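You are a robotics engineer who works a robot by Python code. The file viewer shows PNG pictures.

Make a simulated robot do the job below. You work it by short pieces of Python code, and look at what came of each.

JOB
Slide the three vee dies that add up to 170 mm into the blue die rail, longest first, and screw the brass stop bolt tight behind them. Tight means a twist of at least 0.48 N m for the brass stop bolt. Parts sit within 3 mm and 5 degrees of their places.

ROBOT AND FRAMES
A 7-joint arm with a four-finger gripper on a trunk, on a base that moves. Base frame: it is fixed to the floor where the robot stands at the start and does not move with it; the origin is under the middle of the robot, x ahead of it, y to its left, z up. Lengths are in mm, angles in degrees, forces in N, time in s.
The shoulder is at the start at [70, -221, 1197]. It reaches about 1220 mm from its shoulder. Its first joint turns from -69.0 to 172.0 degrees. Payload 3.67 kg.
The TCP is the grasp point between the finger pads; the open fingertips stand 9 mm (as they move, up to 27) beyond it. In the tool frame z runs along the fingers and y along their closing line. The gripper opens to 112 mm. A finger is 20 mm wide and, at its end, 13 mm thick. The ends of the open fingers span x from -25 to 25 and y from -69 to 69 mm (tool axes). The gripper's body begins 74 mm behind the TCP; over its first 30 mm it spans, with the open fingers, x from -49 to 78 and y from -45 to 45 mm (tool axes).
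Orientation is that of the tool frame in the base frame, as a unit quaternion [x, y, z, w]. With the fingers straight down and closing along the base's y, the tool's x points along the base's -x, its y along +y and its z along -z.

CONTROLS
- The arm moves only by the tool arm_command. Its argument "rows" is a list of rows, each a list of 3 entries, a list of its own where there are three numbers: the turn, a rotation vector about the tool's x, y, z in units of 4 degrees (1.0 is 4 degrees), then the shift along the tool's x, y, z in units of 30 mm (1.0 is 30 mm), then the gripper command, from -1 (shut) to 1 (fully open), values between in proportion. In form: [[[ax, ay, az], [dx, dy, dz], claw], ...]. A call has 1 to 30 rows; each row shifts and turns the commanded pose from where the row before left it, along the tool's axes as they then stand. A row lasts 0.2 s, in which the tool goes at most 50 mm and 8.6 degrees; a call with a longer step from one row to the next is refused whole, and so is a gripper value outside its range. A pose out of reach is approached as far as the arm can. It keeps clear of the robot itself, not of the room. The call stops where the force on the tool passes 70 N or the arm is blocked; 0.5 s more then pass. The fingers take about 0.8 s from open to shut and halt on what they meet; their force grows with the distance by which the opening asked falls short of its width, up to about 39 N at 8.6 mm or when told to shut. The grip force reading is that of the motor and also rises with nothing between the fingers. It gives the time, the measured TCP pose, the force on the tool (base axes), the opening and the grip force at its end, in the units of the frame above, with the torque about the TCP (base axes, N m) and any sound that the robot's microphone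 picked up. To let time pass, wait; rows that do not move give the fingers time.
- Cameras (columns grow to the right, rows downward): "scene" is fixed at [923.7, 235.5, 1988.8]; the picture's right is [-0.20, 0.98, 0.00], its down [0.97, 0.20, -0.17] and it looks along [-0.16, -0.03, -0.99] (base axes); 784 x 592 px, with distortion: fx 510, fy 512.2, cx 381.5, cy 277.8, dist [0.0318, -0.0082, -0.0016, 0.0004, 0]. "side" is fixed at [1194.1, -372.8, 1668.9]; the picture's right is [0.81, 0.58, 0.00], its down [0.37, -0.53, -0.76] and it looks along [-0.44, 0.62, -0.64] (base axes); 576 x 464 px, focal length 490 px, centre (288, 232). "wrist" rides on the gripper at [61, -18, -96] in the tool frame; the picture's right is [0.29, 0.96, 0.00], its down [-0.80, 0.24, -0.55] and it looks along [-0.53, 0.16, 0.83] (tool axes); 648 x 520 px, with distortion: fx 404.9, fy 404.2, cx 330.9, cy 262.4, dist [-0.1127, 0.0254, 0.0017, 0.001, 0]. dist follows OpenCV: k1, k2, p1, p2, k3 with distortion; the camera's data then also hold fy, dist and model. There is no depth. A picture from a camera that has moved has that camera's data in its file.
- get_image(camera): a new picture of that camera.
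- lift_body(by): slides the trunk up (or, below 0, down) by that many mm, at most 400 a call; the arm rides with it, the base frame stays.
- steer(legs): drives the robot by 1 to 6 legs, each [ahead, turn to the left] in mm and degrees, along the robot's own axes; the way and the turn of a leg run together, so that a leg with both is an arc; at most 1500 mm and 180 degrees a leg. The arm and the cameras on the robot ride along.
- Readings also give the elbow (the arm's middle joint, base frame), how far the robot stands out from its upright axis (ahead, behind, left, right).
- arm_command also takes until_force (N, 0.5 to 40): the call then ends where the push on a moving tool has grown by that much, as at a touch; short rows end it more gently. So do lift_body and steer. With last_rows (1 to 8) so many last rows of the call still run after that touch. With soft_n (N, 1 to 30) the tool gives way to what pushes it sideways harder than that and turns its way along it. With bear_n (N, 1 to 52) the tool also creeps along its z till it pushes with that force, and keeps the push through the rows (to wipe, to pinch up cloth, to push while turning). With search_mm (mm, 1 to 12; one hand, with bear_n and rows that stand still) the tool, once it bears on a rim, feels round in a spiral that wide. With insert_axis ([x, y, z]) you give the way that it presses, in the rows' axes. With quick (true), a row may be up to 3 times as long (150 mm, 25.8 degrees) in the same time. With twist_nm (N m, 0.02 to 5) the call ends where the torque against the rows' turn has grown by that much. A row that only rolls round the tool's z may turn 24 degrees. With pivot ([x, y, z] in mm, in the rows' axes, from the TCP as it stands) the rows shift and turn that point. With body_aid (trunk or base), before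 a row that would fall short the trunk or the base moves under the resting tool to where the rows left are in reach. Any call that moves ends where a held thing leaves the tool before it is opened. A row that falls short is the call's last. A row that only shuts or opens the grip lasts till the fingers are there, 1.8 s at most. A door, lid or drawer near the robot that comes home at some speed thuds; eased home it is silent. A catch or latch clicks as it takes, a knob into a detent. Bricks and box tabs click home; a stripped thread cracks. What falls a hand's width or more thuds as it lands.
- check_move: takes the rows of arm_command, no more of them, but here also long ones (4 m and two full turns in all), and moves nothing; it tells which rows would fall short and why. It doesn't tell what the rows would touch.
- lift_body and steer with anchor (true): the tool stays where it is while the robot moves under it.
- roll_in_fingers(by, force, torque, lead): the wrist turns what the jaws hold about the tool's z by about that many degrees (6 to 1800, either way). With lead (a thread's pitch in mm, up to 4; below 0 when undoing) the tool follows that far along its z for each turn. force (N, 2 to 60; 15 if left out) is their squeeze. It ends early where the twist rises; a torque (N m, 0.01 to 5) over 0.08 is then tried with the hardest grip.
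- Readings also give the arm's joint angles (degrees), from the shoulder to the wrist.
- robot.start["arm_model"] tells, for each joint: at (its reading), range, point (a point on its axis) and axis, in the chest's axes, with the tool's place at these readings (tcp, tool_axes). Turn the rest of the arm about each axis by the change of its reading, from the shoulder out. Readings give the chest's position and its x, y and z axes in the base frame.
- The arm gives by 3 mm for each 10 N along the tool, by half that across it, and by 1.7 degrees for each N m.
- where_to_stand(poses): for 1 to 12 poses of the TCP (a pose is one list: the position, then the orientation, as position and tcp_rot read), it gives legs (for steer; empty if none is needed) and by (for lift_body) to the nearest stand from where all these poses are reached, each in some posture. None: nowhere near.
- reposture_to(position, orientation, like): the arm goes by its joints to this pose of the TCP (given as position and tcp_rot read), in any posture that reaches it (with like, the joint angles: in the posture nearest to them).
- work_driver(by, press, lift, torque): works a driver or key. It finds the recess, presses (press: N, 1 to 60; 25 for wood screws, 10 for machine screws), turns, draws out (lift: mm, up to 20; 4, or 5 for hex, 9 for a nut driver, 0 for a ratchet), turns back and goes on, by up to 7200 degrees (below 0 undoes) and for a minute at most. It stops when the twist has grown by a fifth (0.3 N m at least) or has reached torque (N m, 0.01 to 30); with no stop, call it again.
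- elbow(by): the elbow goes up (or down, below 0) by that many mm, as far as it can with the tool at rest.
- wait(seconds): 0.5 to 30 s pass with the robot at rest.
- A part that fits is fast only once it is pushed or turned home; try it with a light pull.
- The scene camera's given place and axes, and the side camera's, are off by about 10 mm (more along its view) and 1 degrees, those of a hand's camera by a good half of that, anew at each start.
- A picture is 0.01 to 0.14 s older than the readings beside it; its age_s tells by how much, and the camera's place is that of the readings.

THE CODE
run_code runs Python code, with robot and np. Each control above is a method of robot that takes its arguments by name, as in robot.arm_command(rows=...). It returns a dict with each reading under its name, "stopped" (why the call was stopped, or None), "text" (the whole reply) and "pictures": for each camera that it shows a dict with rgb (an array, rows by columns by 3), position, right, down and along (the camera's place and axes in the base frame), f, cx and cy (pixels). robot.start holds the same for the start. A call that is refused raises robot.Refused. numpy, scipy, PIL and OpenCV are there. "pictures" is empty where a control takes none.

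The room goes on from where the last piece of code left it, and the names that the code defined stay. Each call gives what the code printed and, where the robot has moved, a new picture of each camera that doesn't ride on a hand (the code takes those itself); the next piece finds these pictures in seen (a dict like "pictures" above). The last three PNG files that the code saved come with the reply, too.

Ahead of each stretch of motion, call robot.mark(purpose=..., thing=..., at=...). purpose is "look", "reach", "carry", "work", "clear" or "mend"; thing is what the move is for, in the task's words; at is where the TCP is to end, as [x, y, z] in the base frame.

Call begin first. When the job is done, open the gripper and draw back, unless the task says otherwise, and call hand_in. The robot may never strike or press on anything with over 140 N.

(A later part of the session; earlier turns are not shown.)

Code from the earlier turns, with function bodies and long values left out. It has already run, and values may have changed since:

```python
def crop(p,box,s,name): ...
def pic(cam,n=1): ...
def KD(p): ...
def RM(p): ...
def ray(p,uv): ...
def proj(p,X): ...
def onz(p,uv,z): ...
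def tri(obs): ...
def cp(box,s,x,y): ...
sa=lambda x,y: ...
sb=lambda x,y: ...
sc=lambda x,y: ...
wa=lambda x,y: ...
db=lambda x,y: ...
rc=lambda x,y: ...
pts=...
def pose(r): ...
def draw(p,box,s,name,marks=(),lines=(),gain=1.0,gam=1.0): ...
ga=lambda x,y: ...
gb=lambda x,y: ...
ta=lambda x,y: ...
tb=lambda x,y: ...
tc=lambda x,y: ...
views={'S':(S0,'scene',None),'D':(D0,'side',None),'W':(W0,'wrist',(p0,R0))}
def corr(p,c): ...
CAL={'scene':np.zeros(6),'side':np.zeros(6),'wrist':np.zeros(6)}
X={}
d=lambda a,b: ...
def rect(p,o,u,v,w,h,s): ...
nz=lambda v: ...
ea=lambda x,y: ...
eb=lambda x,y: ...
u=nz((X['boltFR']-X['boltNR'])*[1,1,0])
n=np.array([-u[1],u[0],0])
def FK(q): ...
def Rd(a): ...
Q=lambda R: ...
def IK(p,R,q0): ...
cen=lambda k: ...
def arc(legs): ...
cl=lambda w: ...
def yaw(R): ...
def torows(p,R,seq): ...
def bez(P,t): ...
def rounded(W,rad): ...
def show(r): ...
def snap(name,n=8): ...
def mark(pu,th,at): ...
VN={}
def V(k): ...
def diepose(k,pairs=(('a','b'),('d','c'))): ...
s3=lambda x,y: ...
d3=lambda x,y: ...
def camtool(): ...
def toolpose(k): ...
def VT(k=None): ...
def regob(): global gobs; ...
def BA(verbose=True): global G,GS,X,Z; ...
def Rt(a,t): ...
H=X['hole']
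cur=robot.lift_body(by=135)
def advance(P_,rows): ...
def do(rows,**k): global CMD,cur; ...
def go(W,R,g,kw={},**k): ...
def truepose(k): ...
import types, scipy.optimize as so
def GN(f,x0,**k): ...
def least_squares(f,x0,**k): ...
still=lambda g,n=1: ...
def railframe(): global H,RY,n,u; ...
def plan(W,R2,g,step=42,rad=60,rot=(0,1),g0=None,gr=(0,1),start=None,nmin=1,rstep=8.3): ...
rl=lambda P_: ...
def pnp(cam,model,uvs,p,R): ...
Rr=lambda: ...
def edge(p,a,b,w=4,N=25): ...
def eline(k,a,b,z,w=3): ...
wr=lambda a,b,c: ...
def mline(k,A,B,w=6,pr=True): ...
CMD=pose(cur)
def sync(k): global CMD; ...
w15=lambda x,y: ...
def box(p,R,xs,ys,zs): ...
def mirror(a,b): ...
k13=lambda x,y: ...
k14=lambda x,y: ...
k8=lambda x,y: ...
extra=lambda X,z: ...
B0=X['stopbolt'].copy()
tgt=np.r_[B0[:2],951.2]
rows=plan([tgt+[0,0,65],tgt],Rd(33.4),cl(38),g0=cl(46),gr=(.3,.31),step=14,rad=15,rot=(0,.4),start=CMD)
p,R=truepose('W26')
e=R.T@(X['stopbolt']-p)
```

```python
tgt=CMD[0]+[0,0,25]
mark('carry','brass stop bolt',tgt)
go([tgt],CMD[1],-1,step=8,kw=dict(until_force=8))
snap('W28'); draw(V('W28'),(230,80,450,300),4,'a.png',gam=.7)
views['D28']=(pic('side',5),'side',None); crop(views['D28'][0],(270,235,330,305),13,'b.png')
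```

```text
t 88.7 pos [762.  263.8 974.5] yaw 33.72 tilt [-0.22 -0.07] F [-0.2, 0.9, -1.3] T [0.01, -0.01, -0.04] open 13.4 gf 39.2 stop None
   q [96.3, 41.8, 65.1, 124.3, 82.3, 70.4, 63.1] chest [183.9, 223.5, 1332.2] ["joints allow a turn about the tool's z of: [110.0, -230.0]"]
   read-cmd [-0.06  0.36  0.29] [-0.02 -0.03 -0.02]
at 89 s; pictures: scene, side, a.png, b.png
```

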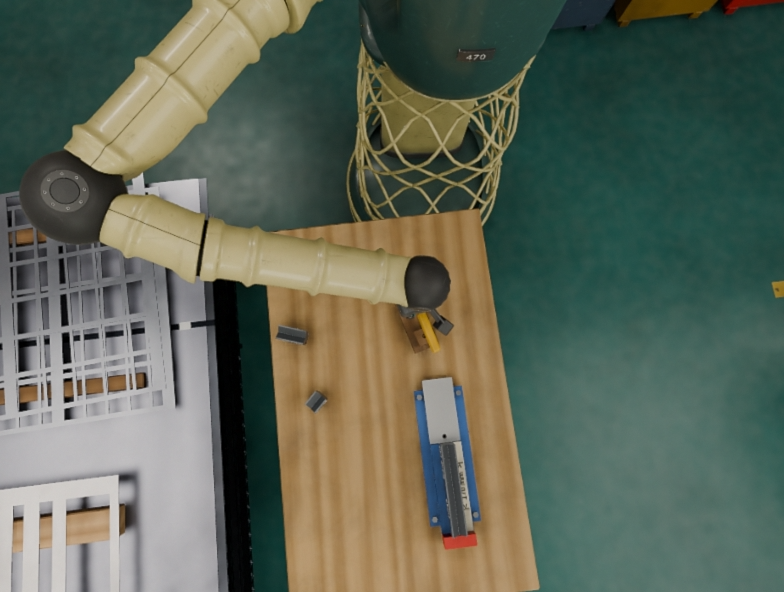

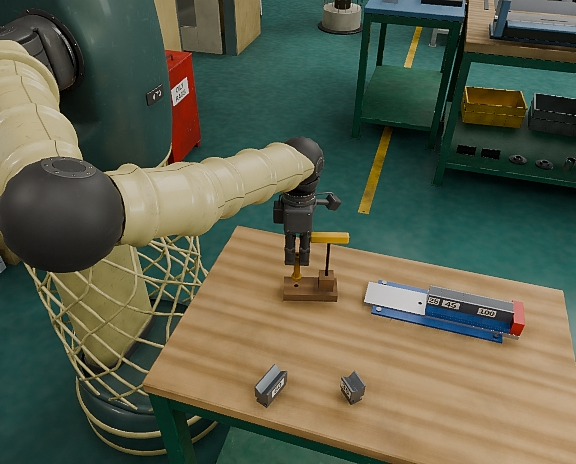

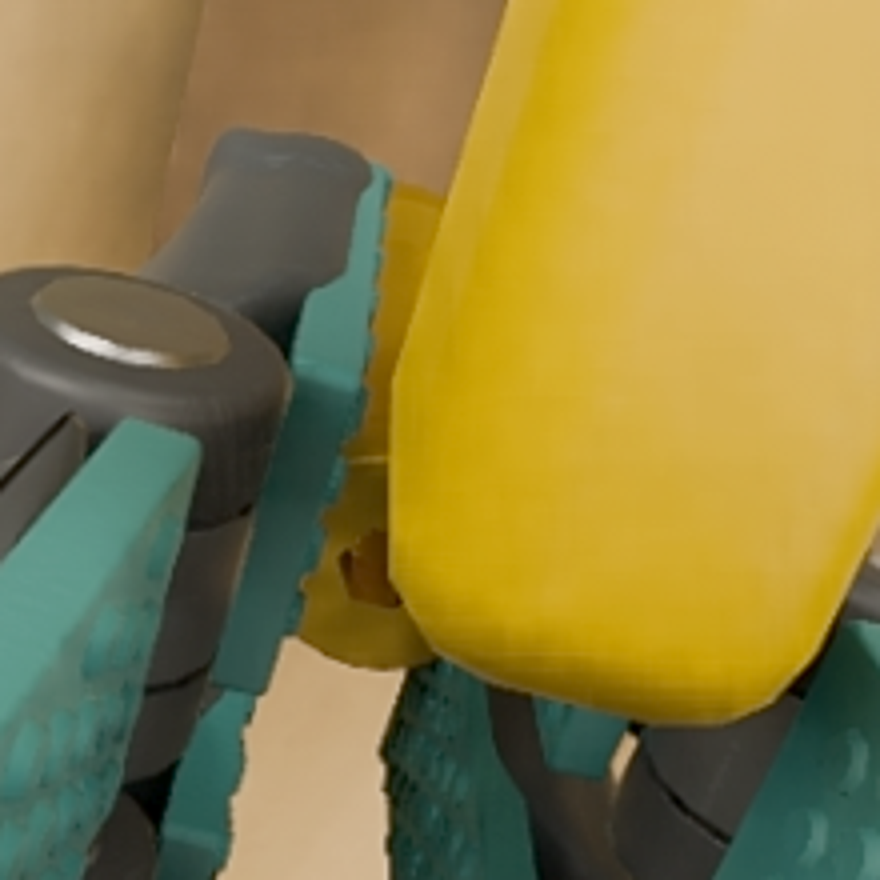

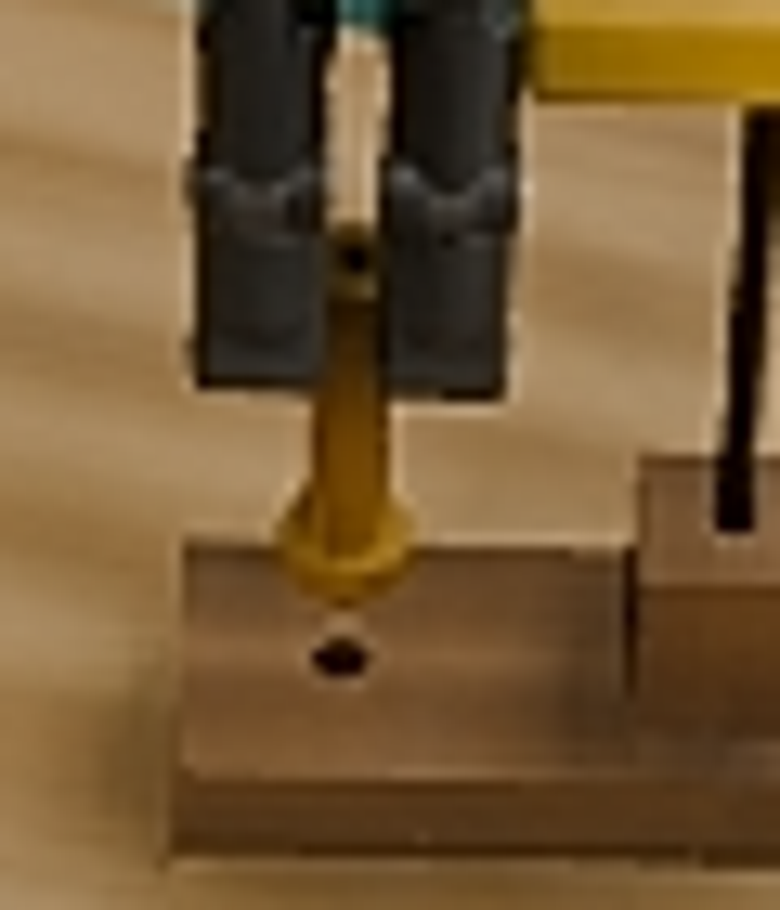

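```python
railframe()
e_=Rd(33.4)[:,0]; m_=np.array([-e_[1],e_[0],0]); s0=CMD[0].copy(); y0=yaw(CMD[1])
tgt=wr(-5,0,100)
rows=plan([s0-16*e_-4*m_+[0,0,2],s0-12*e_-68*m_+[0,0,4],s0+125*e_-68*m_+[0,0,4],tgt-14*u+[0,0,14],tgt],lambda a:Rd(y0+(RY+180-y0)*a),-1,rad=[10,30,50,15],rot=(.14,1),start=CMD,rstep=8.4)
ck=robot.check_move(rows=rows)['text']; print(len(rows),ck)
if 'every row' in ck:
    mark('carry','brass stop bolt',tgt); do(rows)
    snap('W29'); draw(V('W29'),(0,0,648,520),2,'a.png',[X[k] for k in X if k[:2] in('pl','bo','ho','mo','li')],gam=.7)
    draw(V('W29'),(270,100,400,260),7,'c.png',[H],gam=.7)
    views['D29']=(pic('side',5),'side',None); draw(V('D29'),(390,255,460,325),13,'b.png',[H])
```

```text
[1007.92  386.76  861.19] 18.997829684658168
25 every row is in reach
t 94.1 pos [1003.8  386.1  961.3] yaw -161.13 tilt [0.08 0.24] F [0.3, -0.4, -1.1] T [-0.03, 0.01, 0.03] open 13.4 gf 38.6 stop None
   q [92.3, 24.5, 69.3, 83.0, 94.7, 70.4, -127.4] chest [185.2, 223.9, 1333.9] ["joints allow a turn about the tool's z of: [300.0, -40.0]"]
   read-cmd [0.6  0.97 0.11] [ 0.24 -0.08 -0.13]
at 94 s; pictures: scene, side, a.png, c.png, b.png
```

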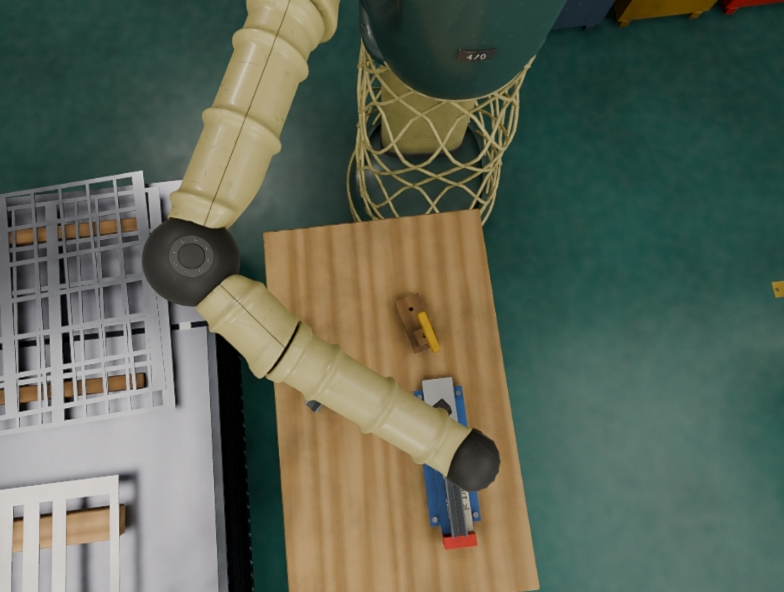

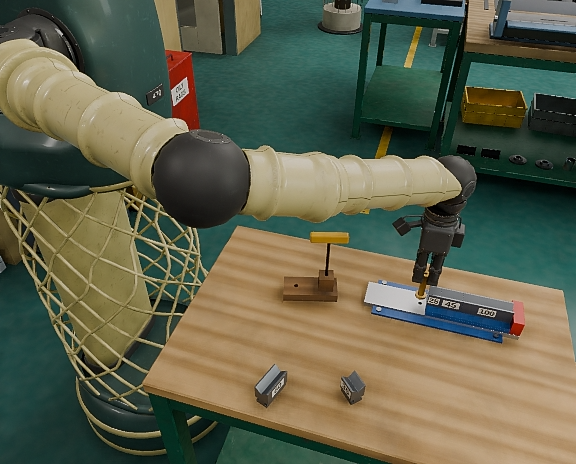

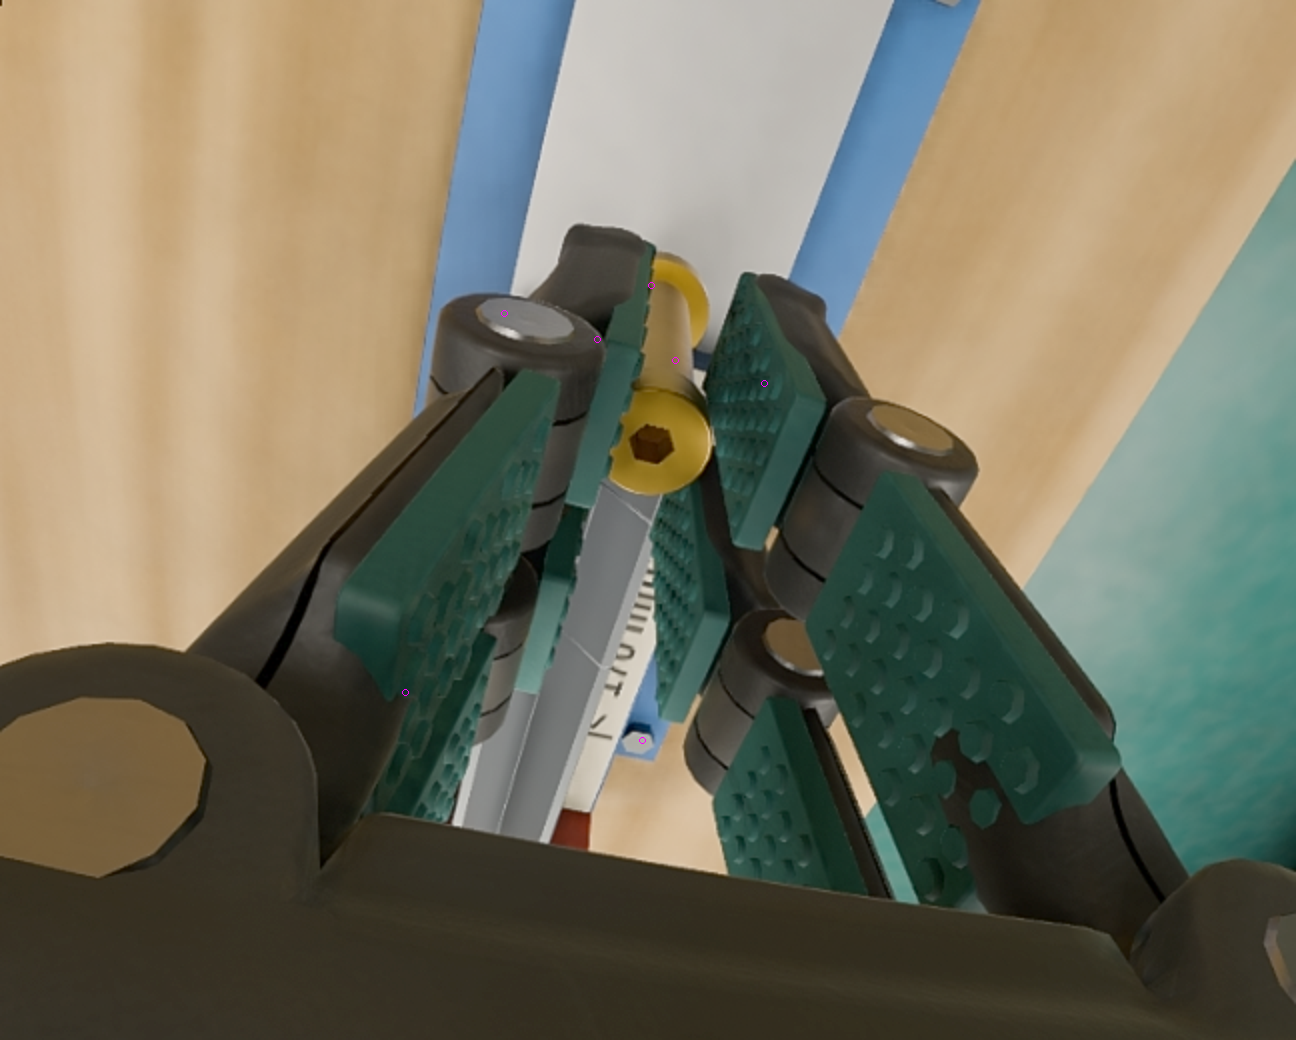

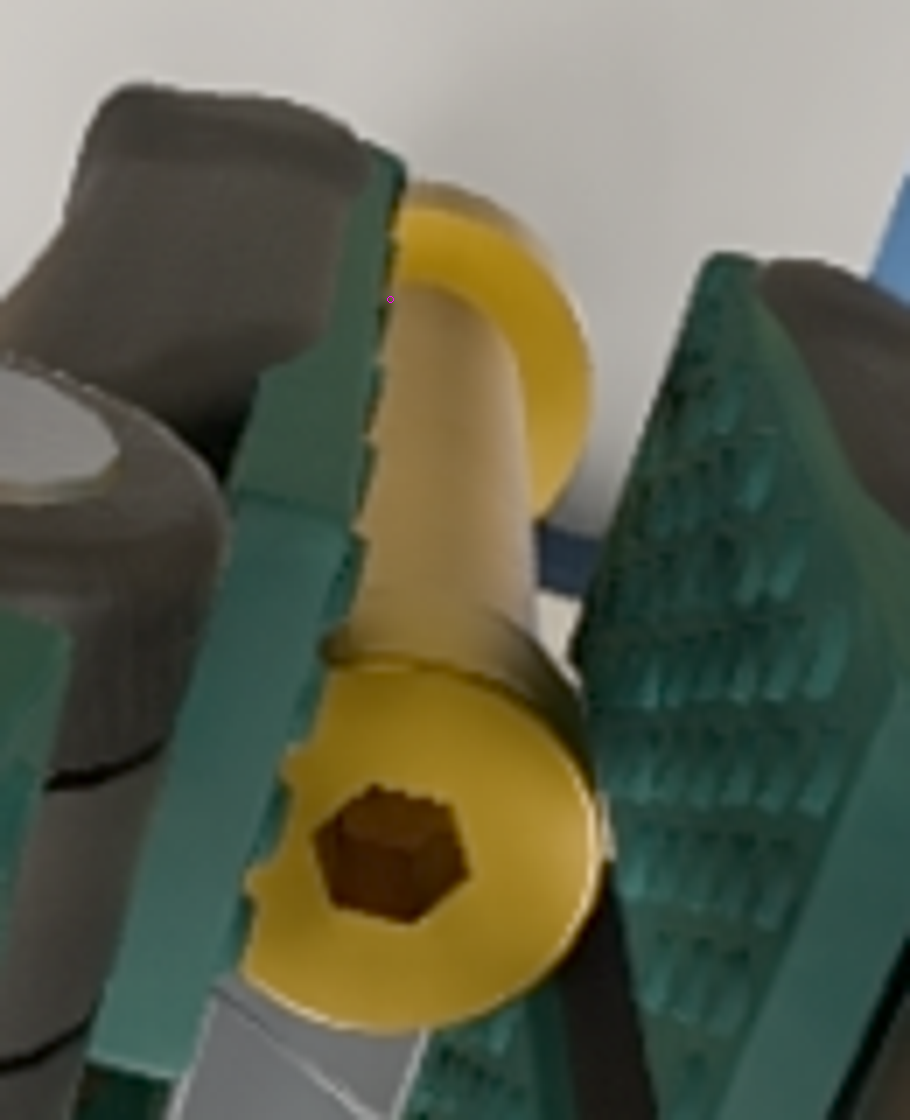

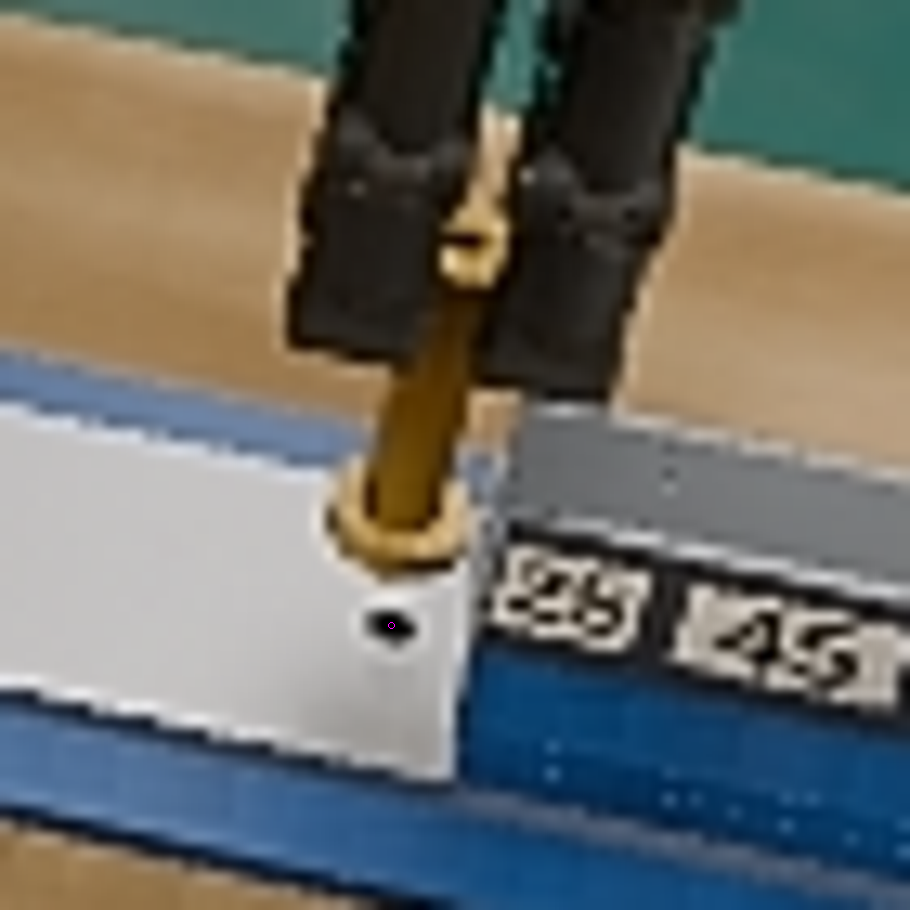

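```python
def refit(k,points=(),lines=()):
    v0=corr(views[k][0],CAL['wrist'])
    def f(x):
        v=corr(v0,x); r=list(x/[.9,.9,.9,.13,.13,.13])
        for P_,uv in points: r+=list((proj(v,P_)-uv)/.6)
        for uv,z,ax,val,sd in lines: r.append((rl(onz(v,uv,H[2]+z))[ax]-val)/sd)
        return r
    s=so.least_squares(f,np.zeros(6),method='lm',diff_step=None); VN[k]=s.x; print('refit',s.x,s.fun[6:])
VN.pop('W29',None)
c7=lambda x,y:cp((270,100),7,x,y)
L=[]
for sg in(1,-1):
    E=edge(views['W29'][0],proj(V('W29'),wr(-62,32*sg,0)),proj(V('W29'),wr(-14,32*sg,0)),5,N=12)
    L+=[(E[i:i+4].mean(0),0,1,32*sg,.25) for i in(0,4,8)]
L+=[(c7(570,533),0,0,12.1,.3),(c7(560,595),13.5,0,12.1,.3)]
refit('W29',[(X['boltFL'],wa(638.5,741.5))],L)
def circ(cam,uvs,z,rad=None):
    P_=np.array([onz(cam,q,z) for q in uvs])[:,:2]
    s=so.least_squares(lambda x:np.linalg.norm(P_-x[:2],axis=1)-(rad or x[2]),np.r_[P_.mean(0),9]); return np.r_[s.x[:2],z],s.x[2],s.fun.std()
p,R=truepose('W29')
k7=lambda x,y:cp((270,110),7,x,y)
print('flange r',circ(V('W26'),[k7(*q) for q in((244,320),(290,205),(432,143),(570,200),(622,320),(585,432),(280,428))],875.6))
print('head r',circ(V('W26'),[k7(*q) for q in((226,795),(280,672),(440,602),(600,672),(435,978),(290,925),(570,928))],935.9))
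hd=circ(V('W29'),[c7(*q) for q in((400,661),(520,700),(590,785),(603,860),(555,965),(400,1035),(290,1012))],p[2]-13.0)
fl=circ(V('W29'),[c7(*q) for q in((420,206),(490,229),(550,282),(585,345),(594,400),(575,465),(545,508))],p[2]-73.3,11)
print(rl(hd[0]),hd[1:],rl(fl[0]),fl[1:],rl(p),rl(p+R[:,2]*89))
sync('W29')
```

```text
refit [ 0.73 -0.63  0.43 -0.04  0.07 -0.03] [ 0.56  0.69  0.5   0.3   0.5  -1.59  0.42  0.08  0.72 -0.33]
flange r (array([762.22, 263.98, 875.6 ]), np.float64(11.45172465032957), np.float64(0.04698581153002999))
head r (array([761.93, 263.79, 935.9 ]), np.float64(8.931092396432653), np.float64(0.11426127622306433))
[-2.69  0.45 87.37] (np.float64(9.031334345511665), np.float64(0.02291519415037271)) [-3.31  1.45 27.07] (np.float64(9.0), np.float64(0.2138692807291549)) [ -3.33   0.46 100.37] [-2.98  0.86 11.37]
sync [1004.21  386.1   961.43] [0.83 0.01 0.26] -161.13787202304627
at 94 s; pictures: none, as the robot has not moved
```

```python
fl=circ(V('W29'),[c7(*q) for q in((420,206),(490,229),(550,282),(585,345),(594,400),(575,465),(545,508))],p[2]-73.3,11.5)
tip=fl[0]+(fl[0]-hd[0])*15/60; e=rl(tip); print(e,fl[2])
a=CMD[0]-(e[0]+.1)*u-e[1]*n+[0,0,-4]; tgt=a+[0,0,-15]
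mark('carry','brass stop bolt',tgt)
go([a,tgt],CMD[1],-1,step=2.5,rad=2,kw=dict(until_force=4))
print(rl(pose(cur)[0]),Rr().T@cur['contact_force'])
def boltview(k):
    snap('W'+k); draw(V('W'+k),(200,0,500,400),2.5,'a.png',[X[j] for j in X if j[:2] in('pl','bo','ho','mo','li')],gam=.7)
    views['D'+k]=(pic('side',5),'side',None); draw(V('D'+k),(390,255,460,325),13,'b.png',[H,H+[0,0,7],H+[0,0,67.4]])
boltview('30'); print(rl(toolpose('W30')[0]))
```

```text
[-2.98  1.09 11.99] 0.12681785092917605
t 96.2 pos [1006.1  386.6  949.6] yaw -161.00 tilt [0.21 0.15] F [0.1, 0.3, -1.2] T [0.04, 0.0, -0.01] open 13.4 gf 39.0 stop stopped in row 8: the force on the tool changed by as much as was asked; the commanded pose now lies on the row's line, as far along as the tool got
   q [91.6, 24.0, 68.9, 82.2, 94.3, 69.7, -127.7] chest [184.9, 223.8, 1333.9] ["joints allow a turn about the tool's z of: [300.0, -40.0]", "stopped in row 8: the force on the tool changed by as much as was asked; the commanded pose now lies on the row's line, as far along as the tool got"]
   read-cmd [-1.2   0.59  7.17] [-0.13 -0.11  0.14]
[-1.78  0.45 88.41] [ 0.19  0.25 -1.2 ]
[-2.48  0.06 89.14]
at 96 s; pictures: scene, side, a.png, b.png
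```

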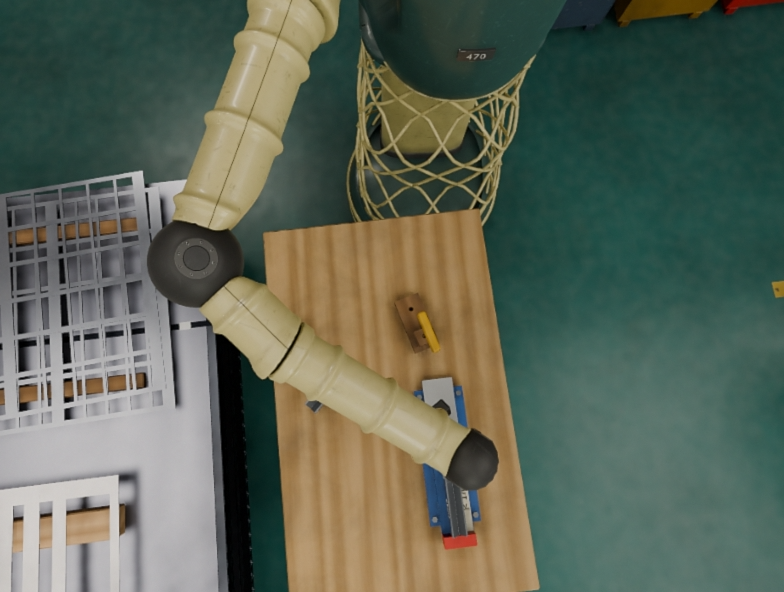

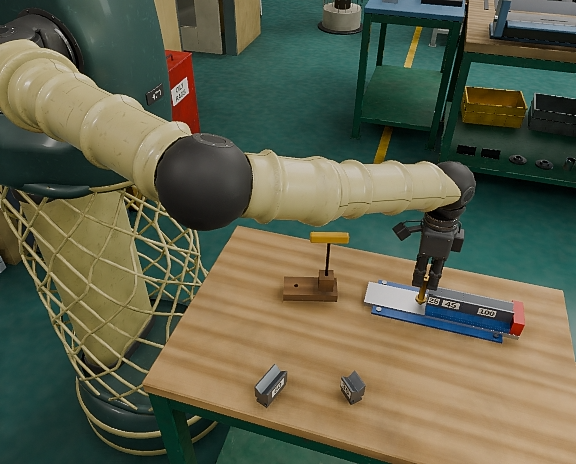

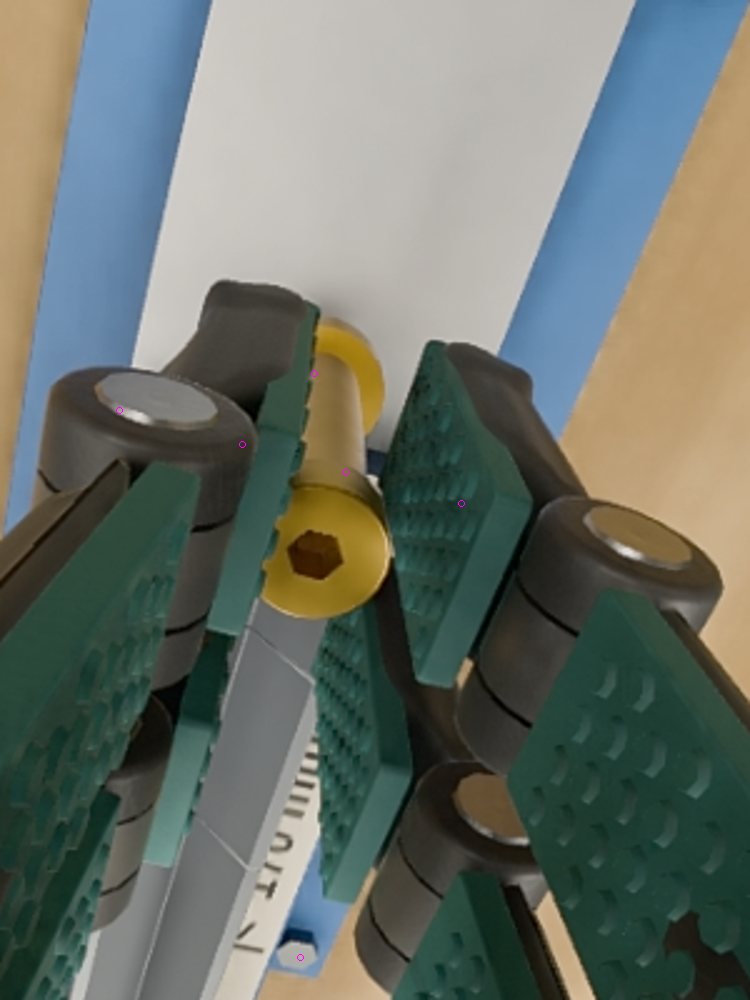

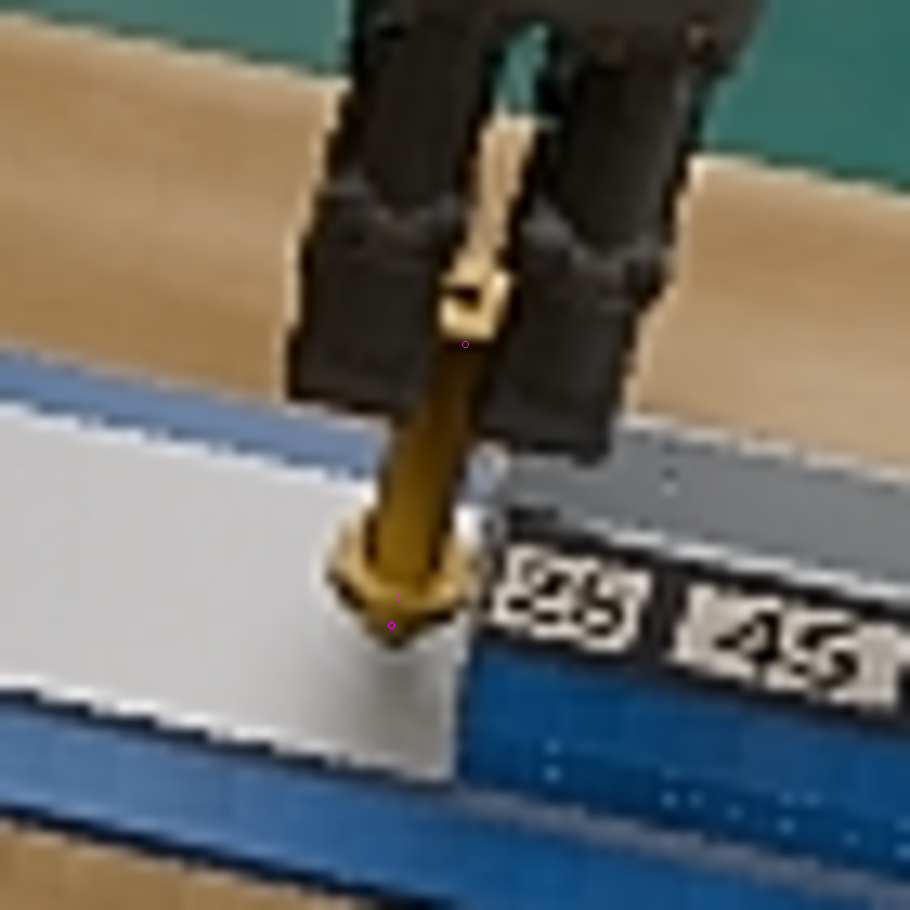

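```python
draw(V('W30'),(270,100,400,260),7,'c.png',[H],gam=.7)
th=np.linspace(0,2*np.pi,40)
ring=lambda c,r:np.array(c)+r*np.c_[np.cos(th),np.sin(th),0*th]
b=X['stopbolt']+[0,0,25.3]
draw(V('D28'),(284,262,310,292),30,'a.png',lines=[ring(b-[0,0,60.3],11.5),ring(b-[0,0,67.4],11.5),ring(b-[0,0,77.4],4),ring(np.r_[b[:2],868.5],4.5)])
b=fl[0]
draw(V('D29'),(408,282,434,312),30,'b.png',lines=[ring(b,11.5),ring(b-[0,0,7.1],11.5),ring(b-[0,0,17.1],4),ring(H,4.5)])
print(circ(V('W22'),[wa(*q) for q in((677,175),(702,150),(728,175),(703,200))],H[2]))
```

```text
(array([1008.01,  386.7 ,  861.19]), np.float64(4.396449336489315), np.float64(0.10776592532016106))
at 96 s; pictures: c.png, a.png, b.png
```

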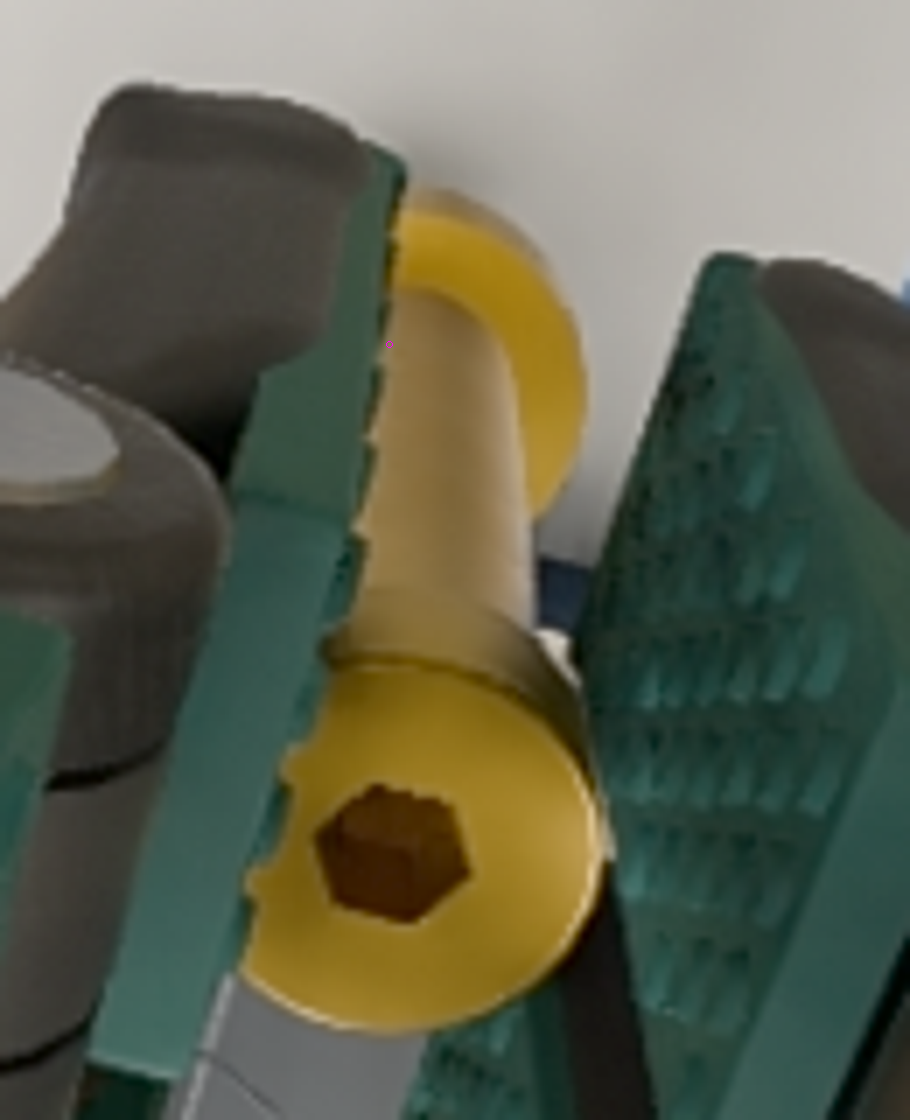

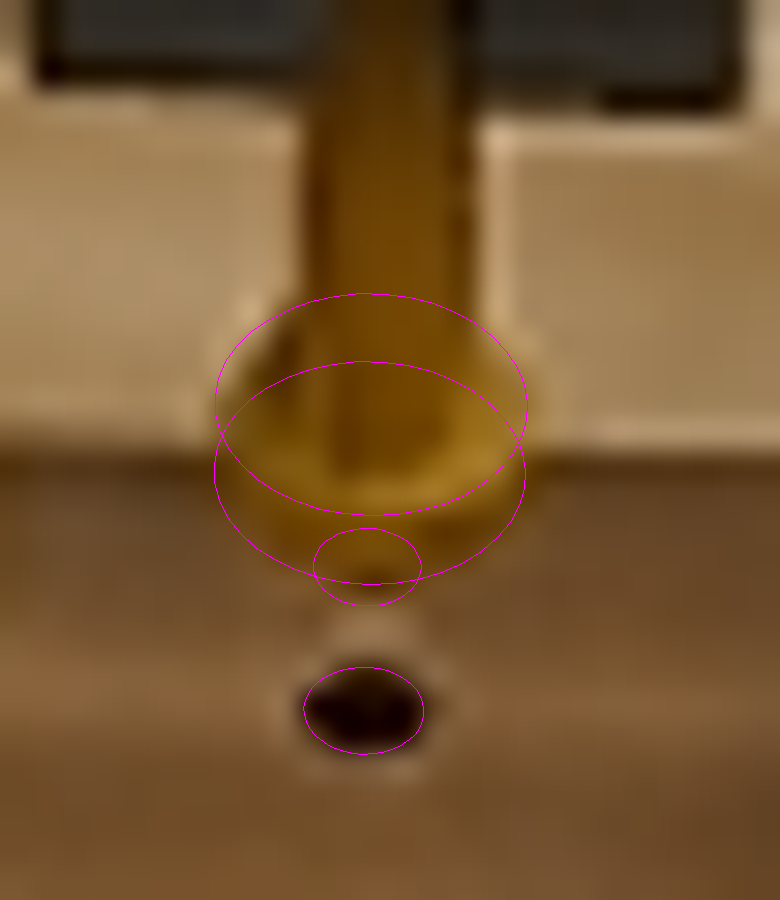

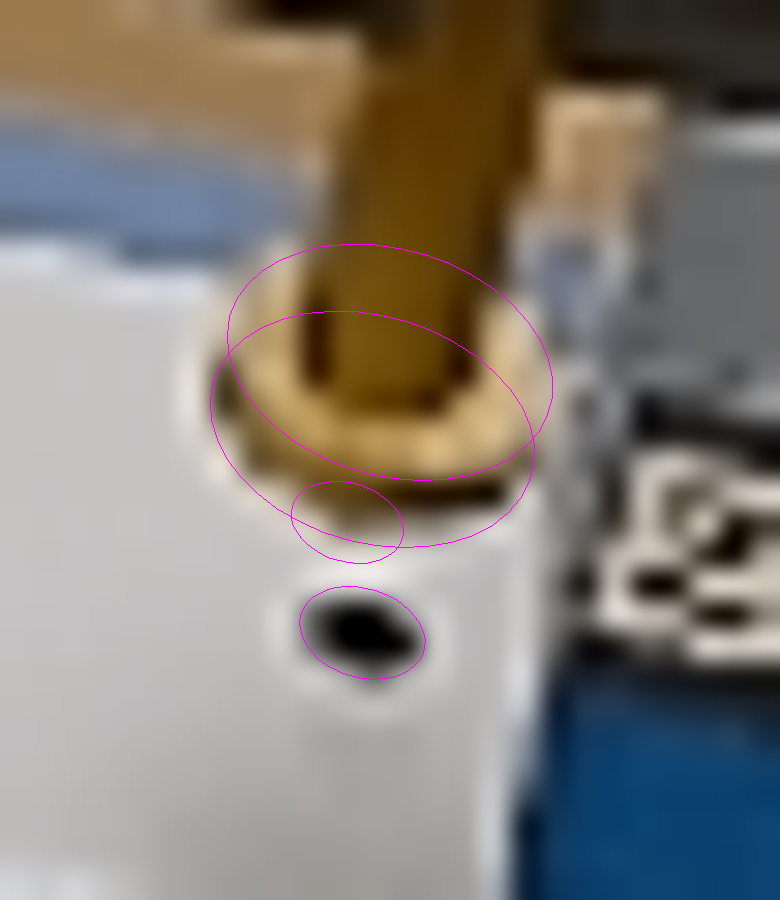

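```python
VN.pop('W30',None); L=[]
for sg in(1,-1):
    E=edge(views['W30'][0],proj(V('W30'),wr(-58,32*sg,0)),proj(V('W30'),wr(-14,32*sg,0)),5,N=12)
    L+=[(E[i:i+4].mean(0),0,1,32*sg,.25) for i in(0,4,8)]
L+=[(c7(568,563),0,0,12.1,.3),(c7(553,632),13.5,0,12.1,.3)]
refit('W30',[(X['boltFL'],cp((200,0),2.5,297,954))],L)
p,R=truepose('W30')
hd=circ(V('W30'),[c7(*q) for q in((400,661),(520,700),(590,785),(603,860),(555,965),(400,1035),(290,1012))],p[2]-13.0)
fl=circ(V('W30'),[c7(q[0]-7,q[1]+5) for q in((420,206),(490,229),(550,282),(585,345),(594,400),(575,465),(545,508))],p[2]-73.3,11.5)
print(rl(hd[0]),rl(fl[0]),rl(p))
sync('W30')
```

```text
refit [ 0.43  0.55  0.75 -0.09  0.04 -0.03] [ 0.49  0.3   0.19  0.31  0.44 -0.83 -0.08  0.1   0.17 -0.4 ]
[-1.    0.79 75.91] [-0.72  0.88 15.61] [-1.65  0.84 88.91]
sync [1006.09  386.81  949.85] [-0.01  0.41  0.49] -160.98499020798528
at 96 s; pictures: none, as the robot has not moved
```

```python
dv=CMD[1].T@(1.1*u-.9*n)/30
mark('work','brass stop bolt',wr(0,0,87))
do([[[0,0,0],[float(dv[0]/2),float(dv[1]/2),0],-1]]*2+still(-1,3),bear_n=6)
print(rl(pose(cur)[0]),Rr().T@cur['contact_force'])
boltview('31'); draw(V('W31'),(270,100,400,260),7,'c.png',[H],gam=.7); print(rl(toolpose('W31')[0]))
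```

```text
t 97.4 pos [1007.5  386.3  945.2] yaw -161.00 tilt [0.08 0.25] F [-1.2, 0.5, 3.8] T [-0.03, 0.06, -0.01] open 13.4 gf 38.8 stop None
   q [91.3, 23.9, 68.9, 81.6, 94.3, 69.6, -128.1] chest [184.9, 223.3, 1332.5] ['mean force: [-1.57, -0.18, 4.08]', "joints allow a turn about the tool's z of: [300.0, -40.0]"]
   read-cmd [ 0.07 -0.01 -4.65] [ 0.04  0.16 -0.01]
[-0.55 -0.29 84.01] [-0.97  0.86  3.8 ]
[-0.31 -1.23 85.38]
at 97 s; pictures: scene, side, a.png, b.png, c.png
```

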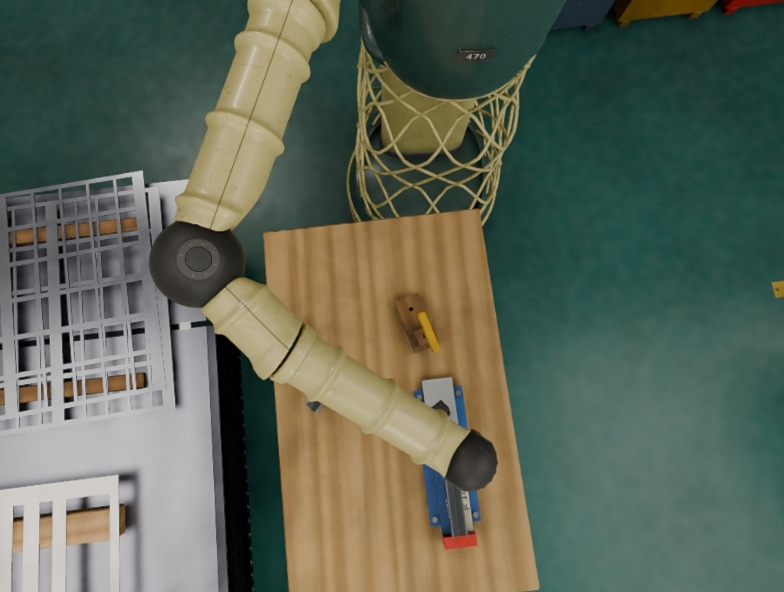

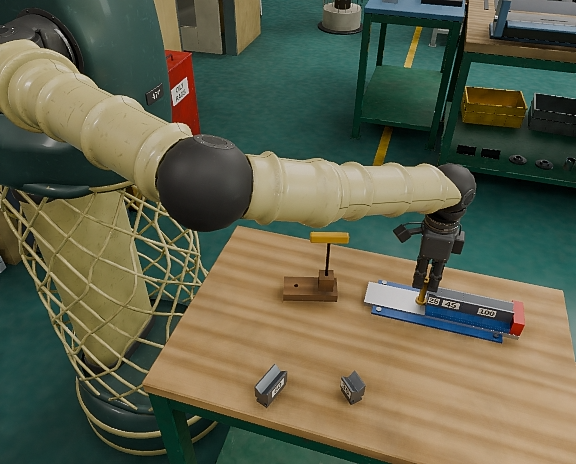

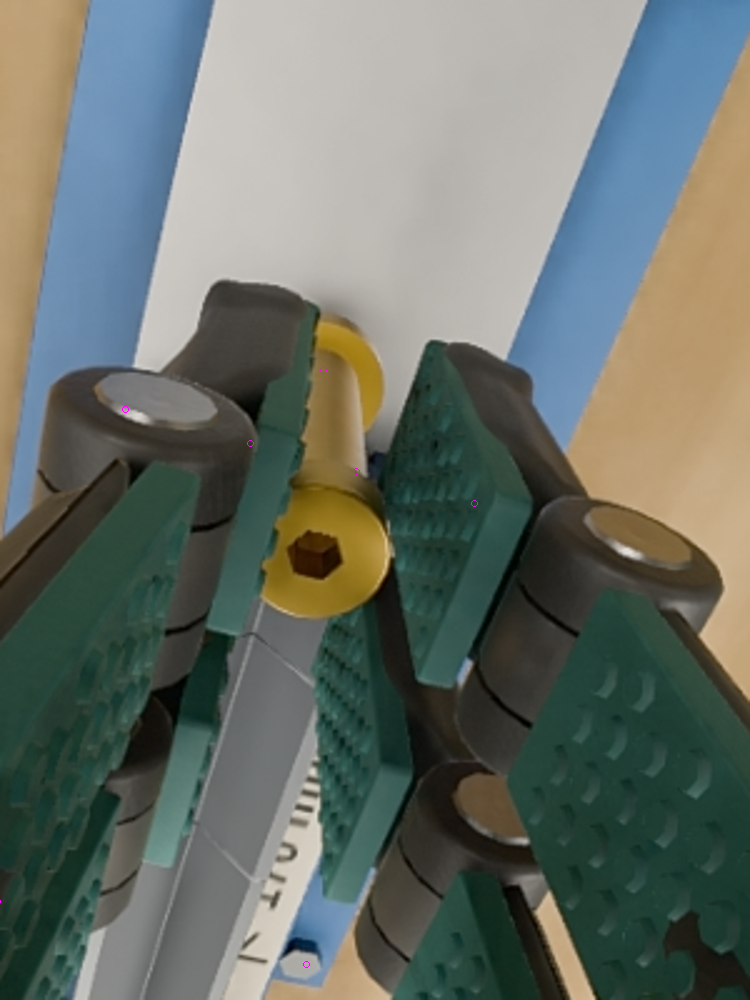

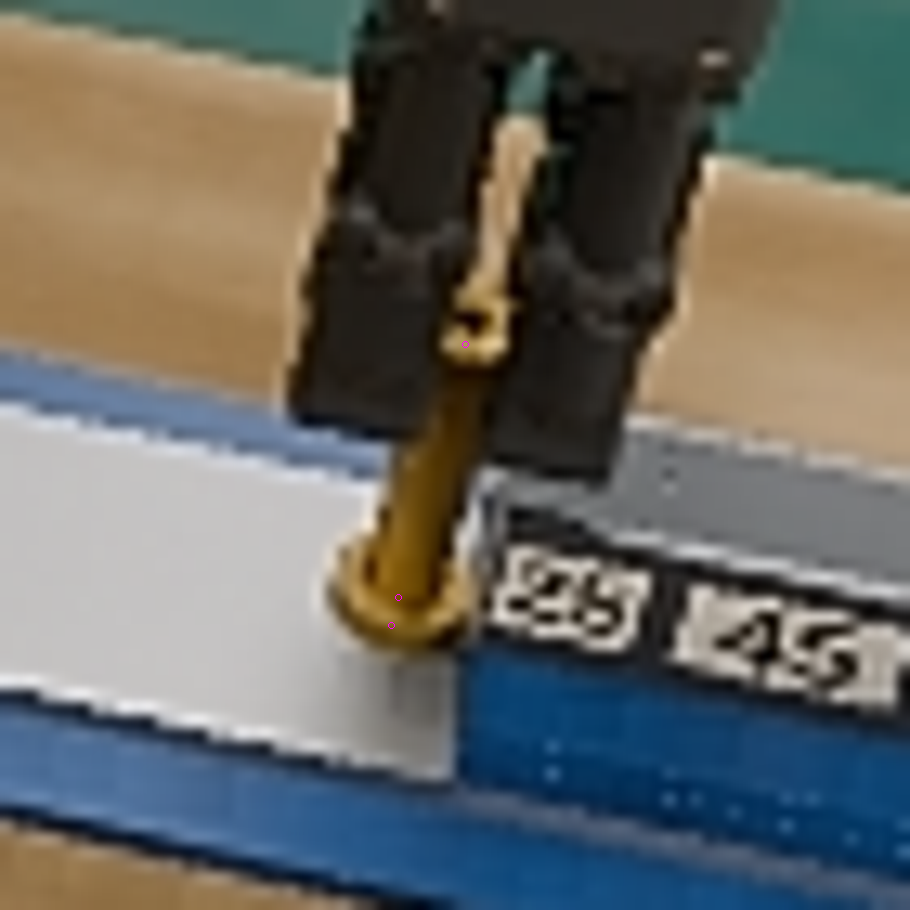

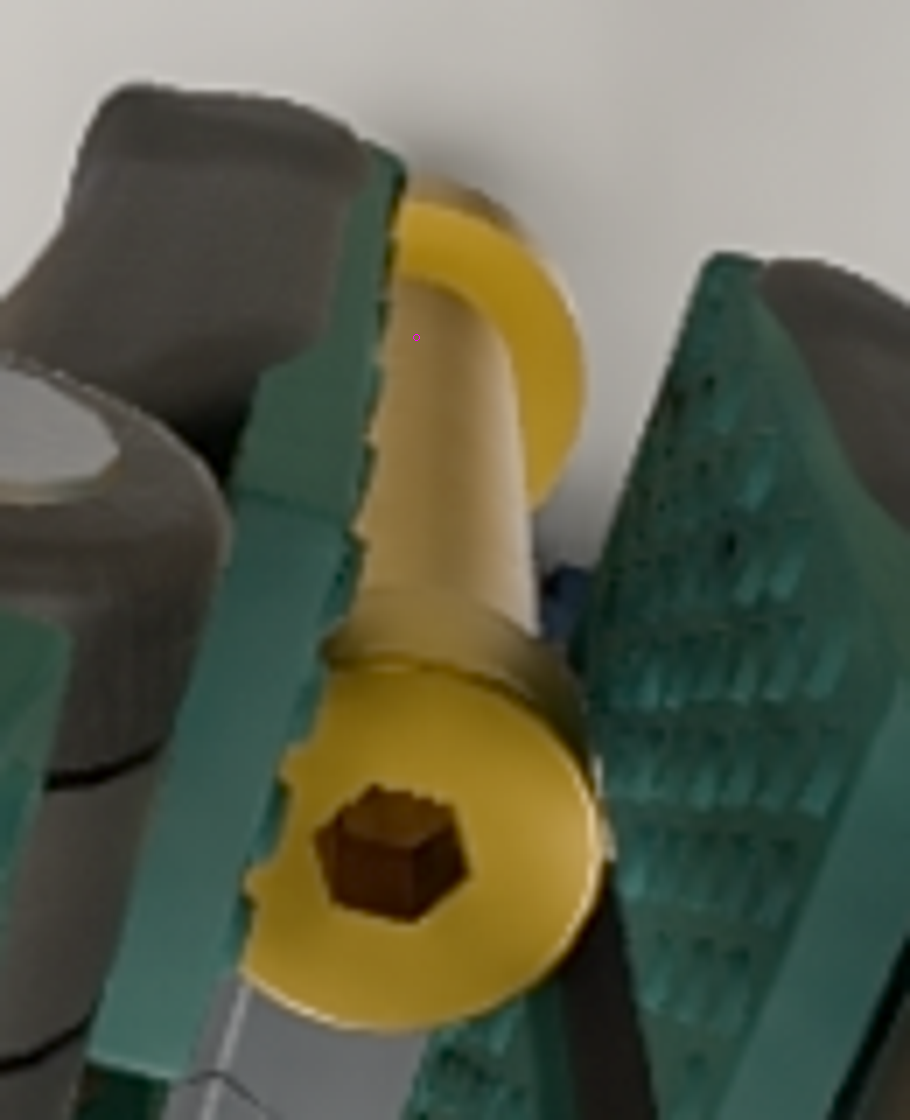

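```python
mark('work','brass stop bolt',wr(0,0,83))
do([[[0,0,a/4],[0,0,0],-1] for a in [10]+[20]*13+[10]],bear_n=5,twist_nm=.15)
print(rl(pose(cur)[0]),Rr().T@cur['contact_force'])
boltview('32'); print(rl(toolpose('W32')[0]))
```

```text
t 101.6 pos [1007.1  386.2  945.6] yaw -80.92 tilt [0.07 0.09] F [0.1, 0.5, 3.6] T [0.0, 0.0, 0.03] open 13.4 gf 38.9 stop None
   q [100.2, 19.2, 53.7, 81.5, 106.5, 59.6, 149.6] chest [185.2, 223.4, 1332.4] ["joints allow a turn about the tool's z of: [20.0, -320.0]"]
   read-cmd [-0.4 -0.1  0.4] [-0.11  0.16  0.07]
[-0.96 -0.26 84.41] [0.26 0.44 3.6 ]
[-1.94 -1.5  83.89]
at 102 s; pictures: scene, side, a.png, b.png
```

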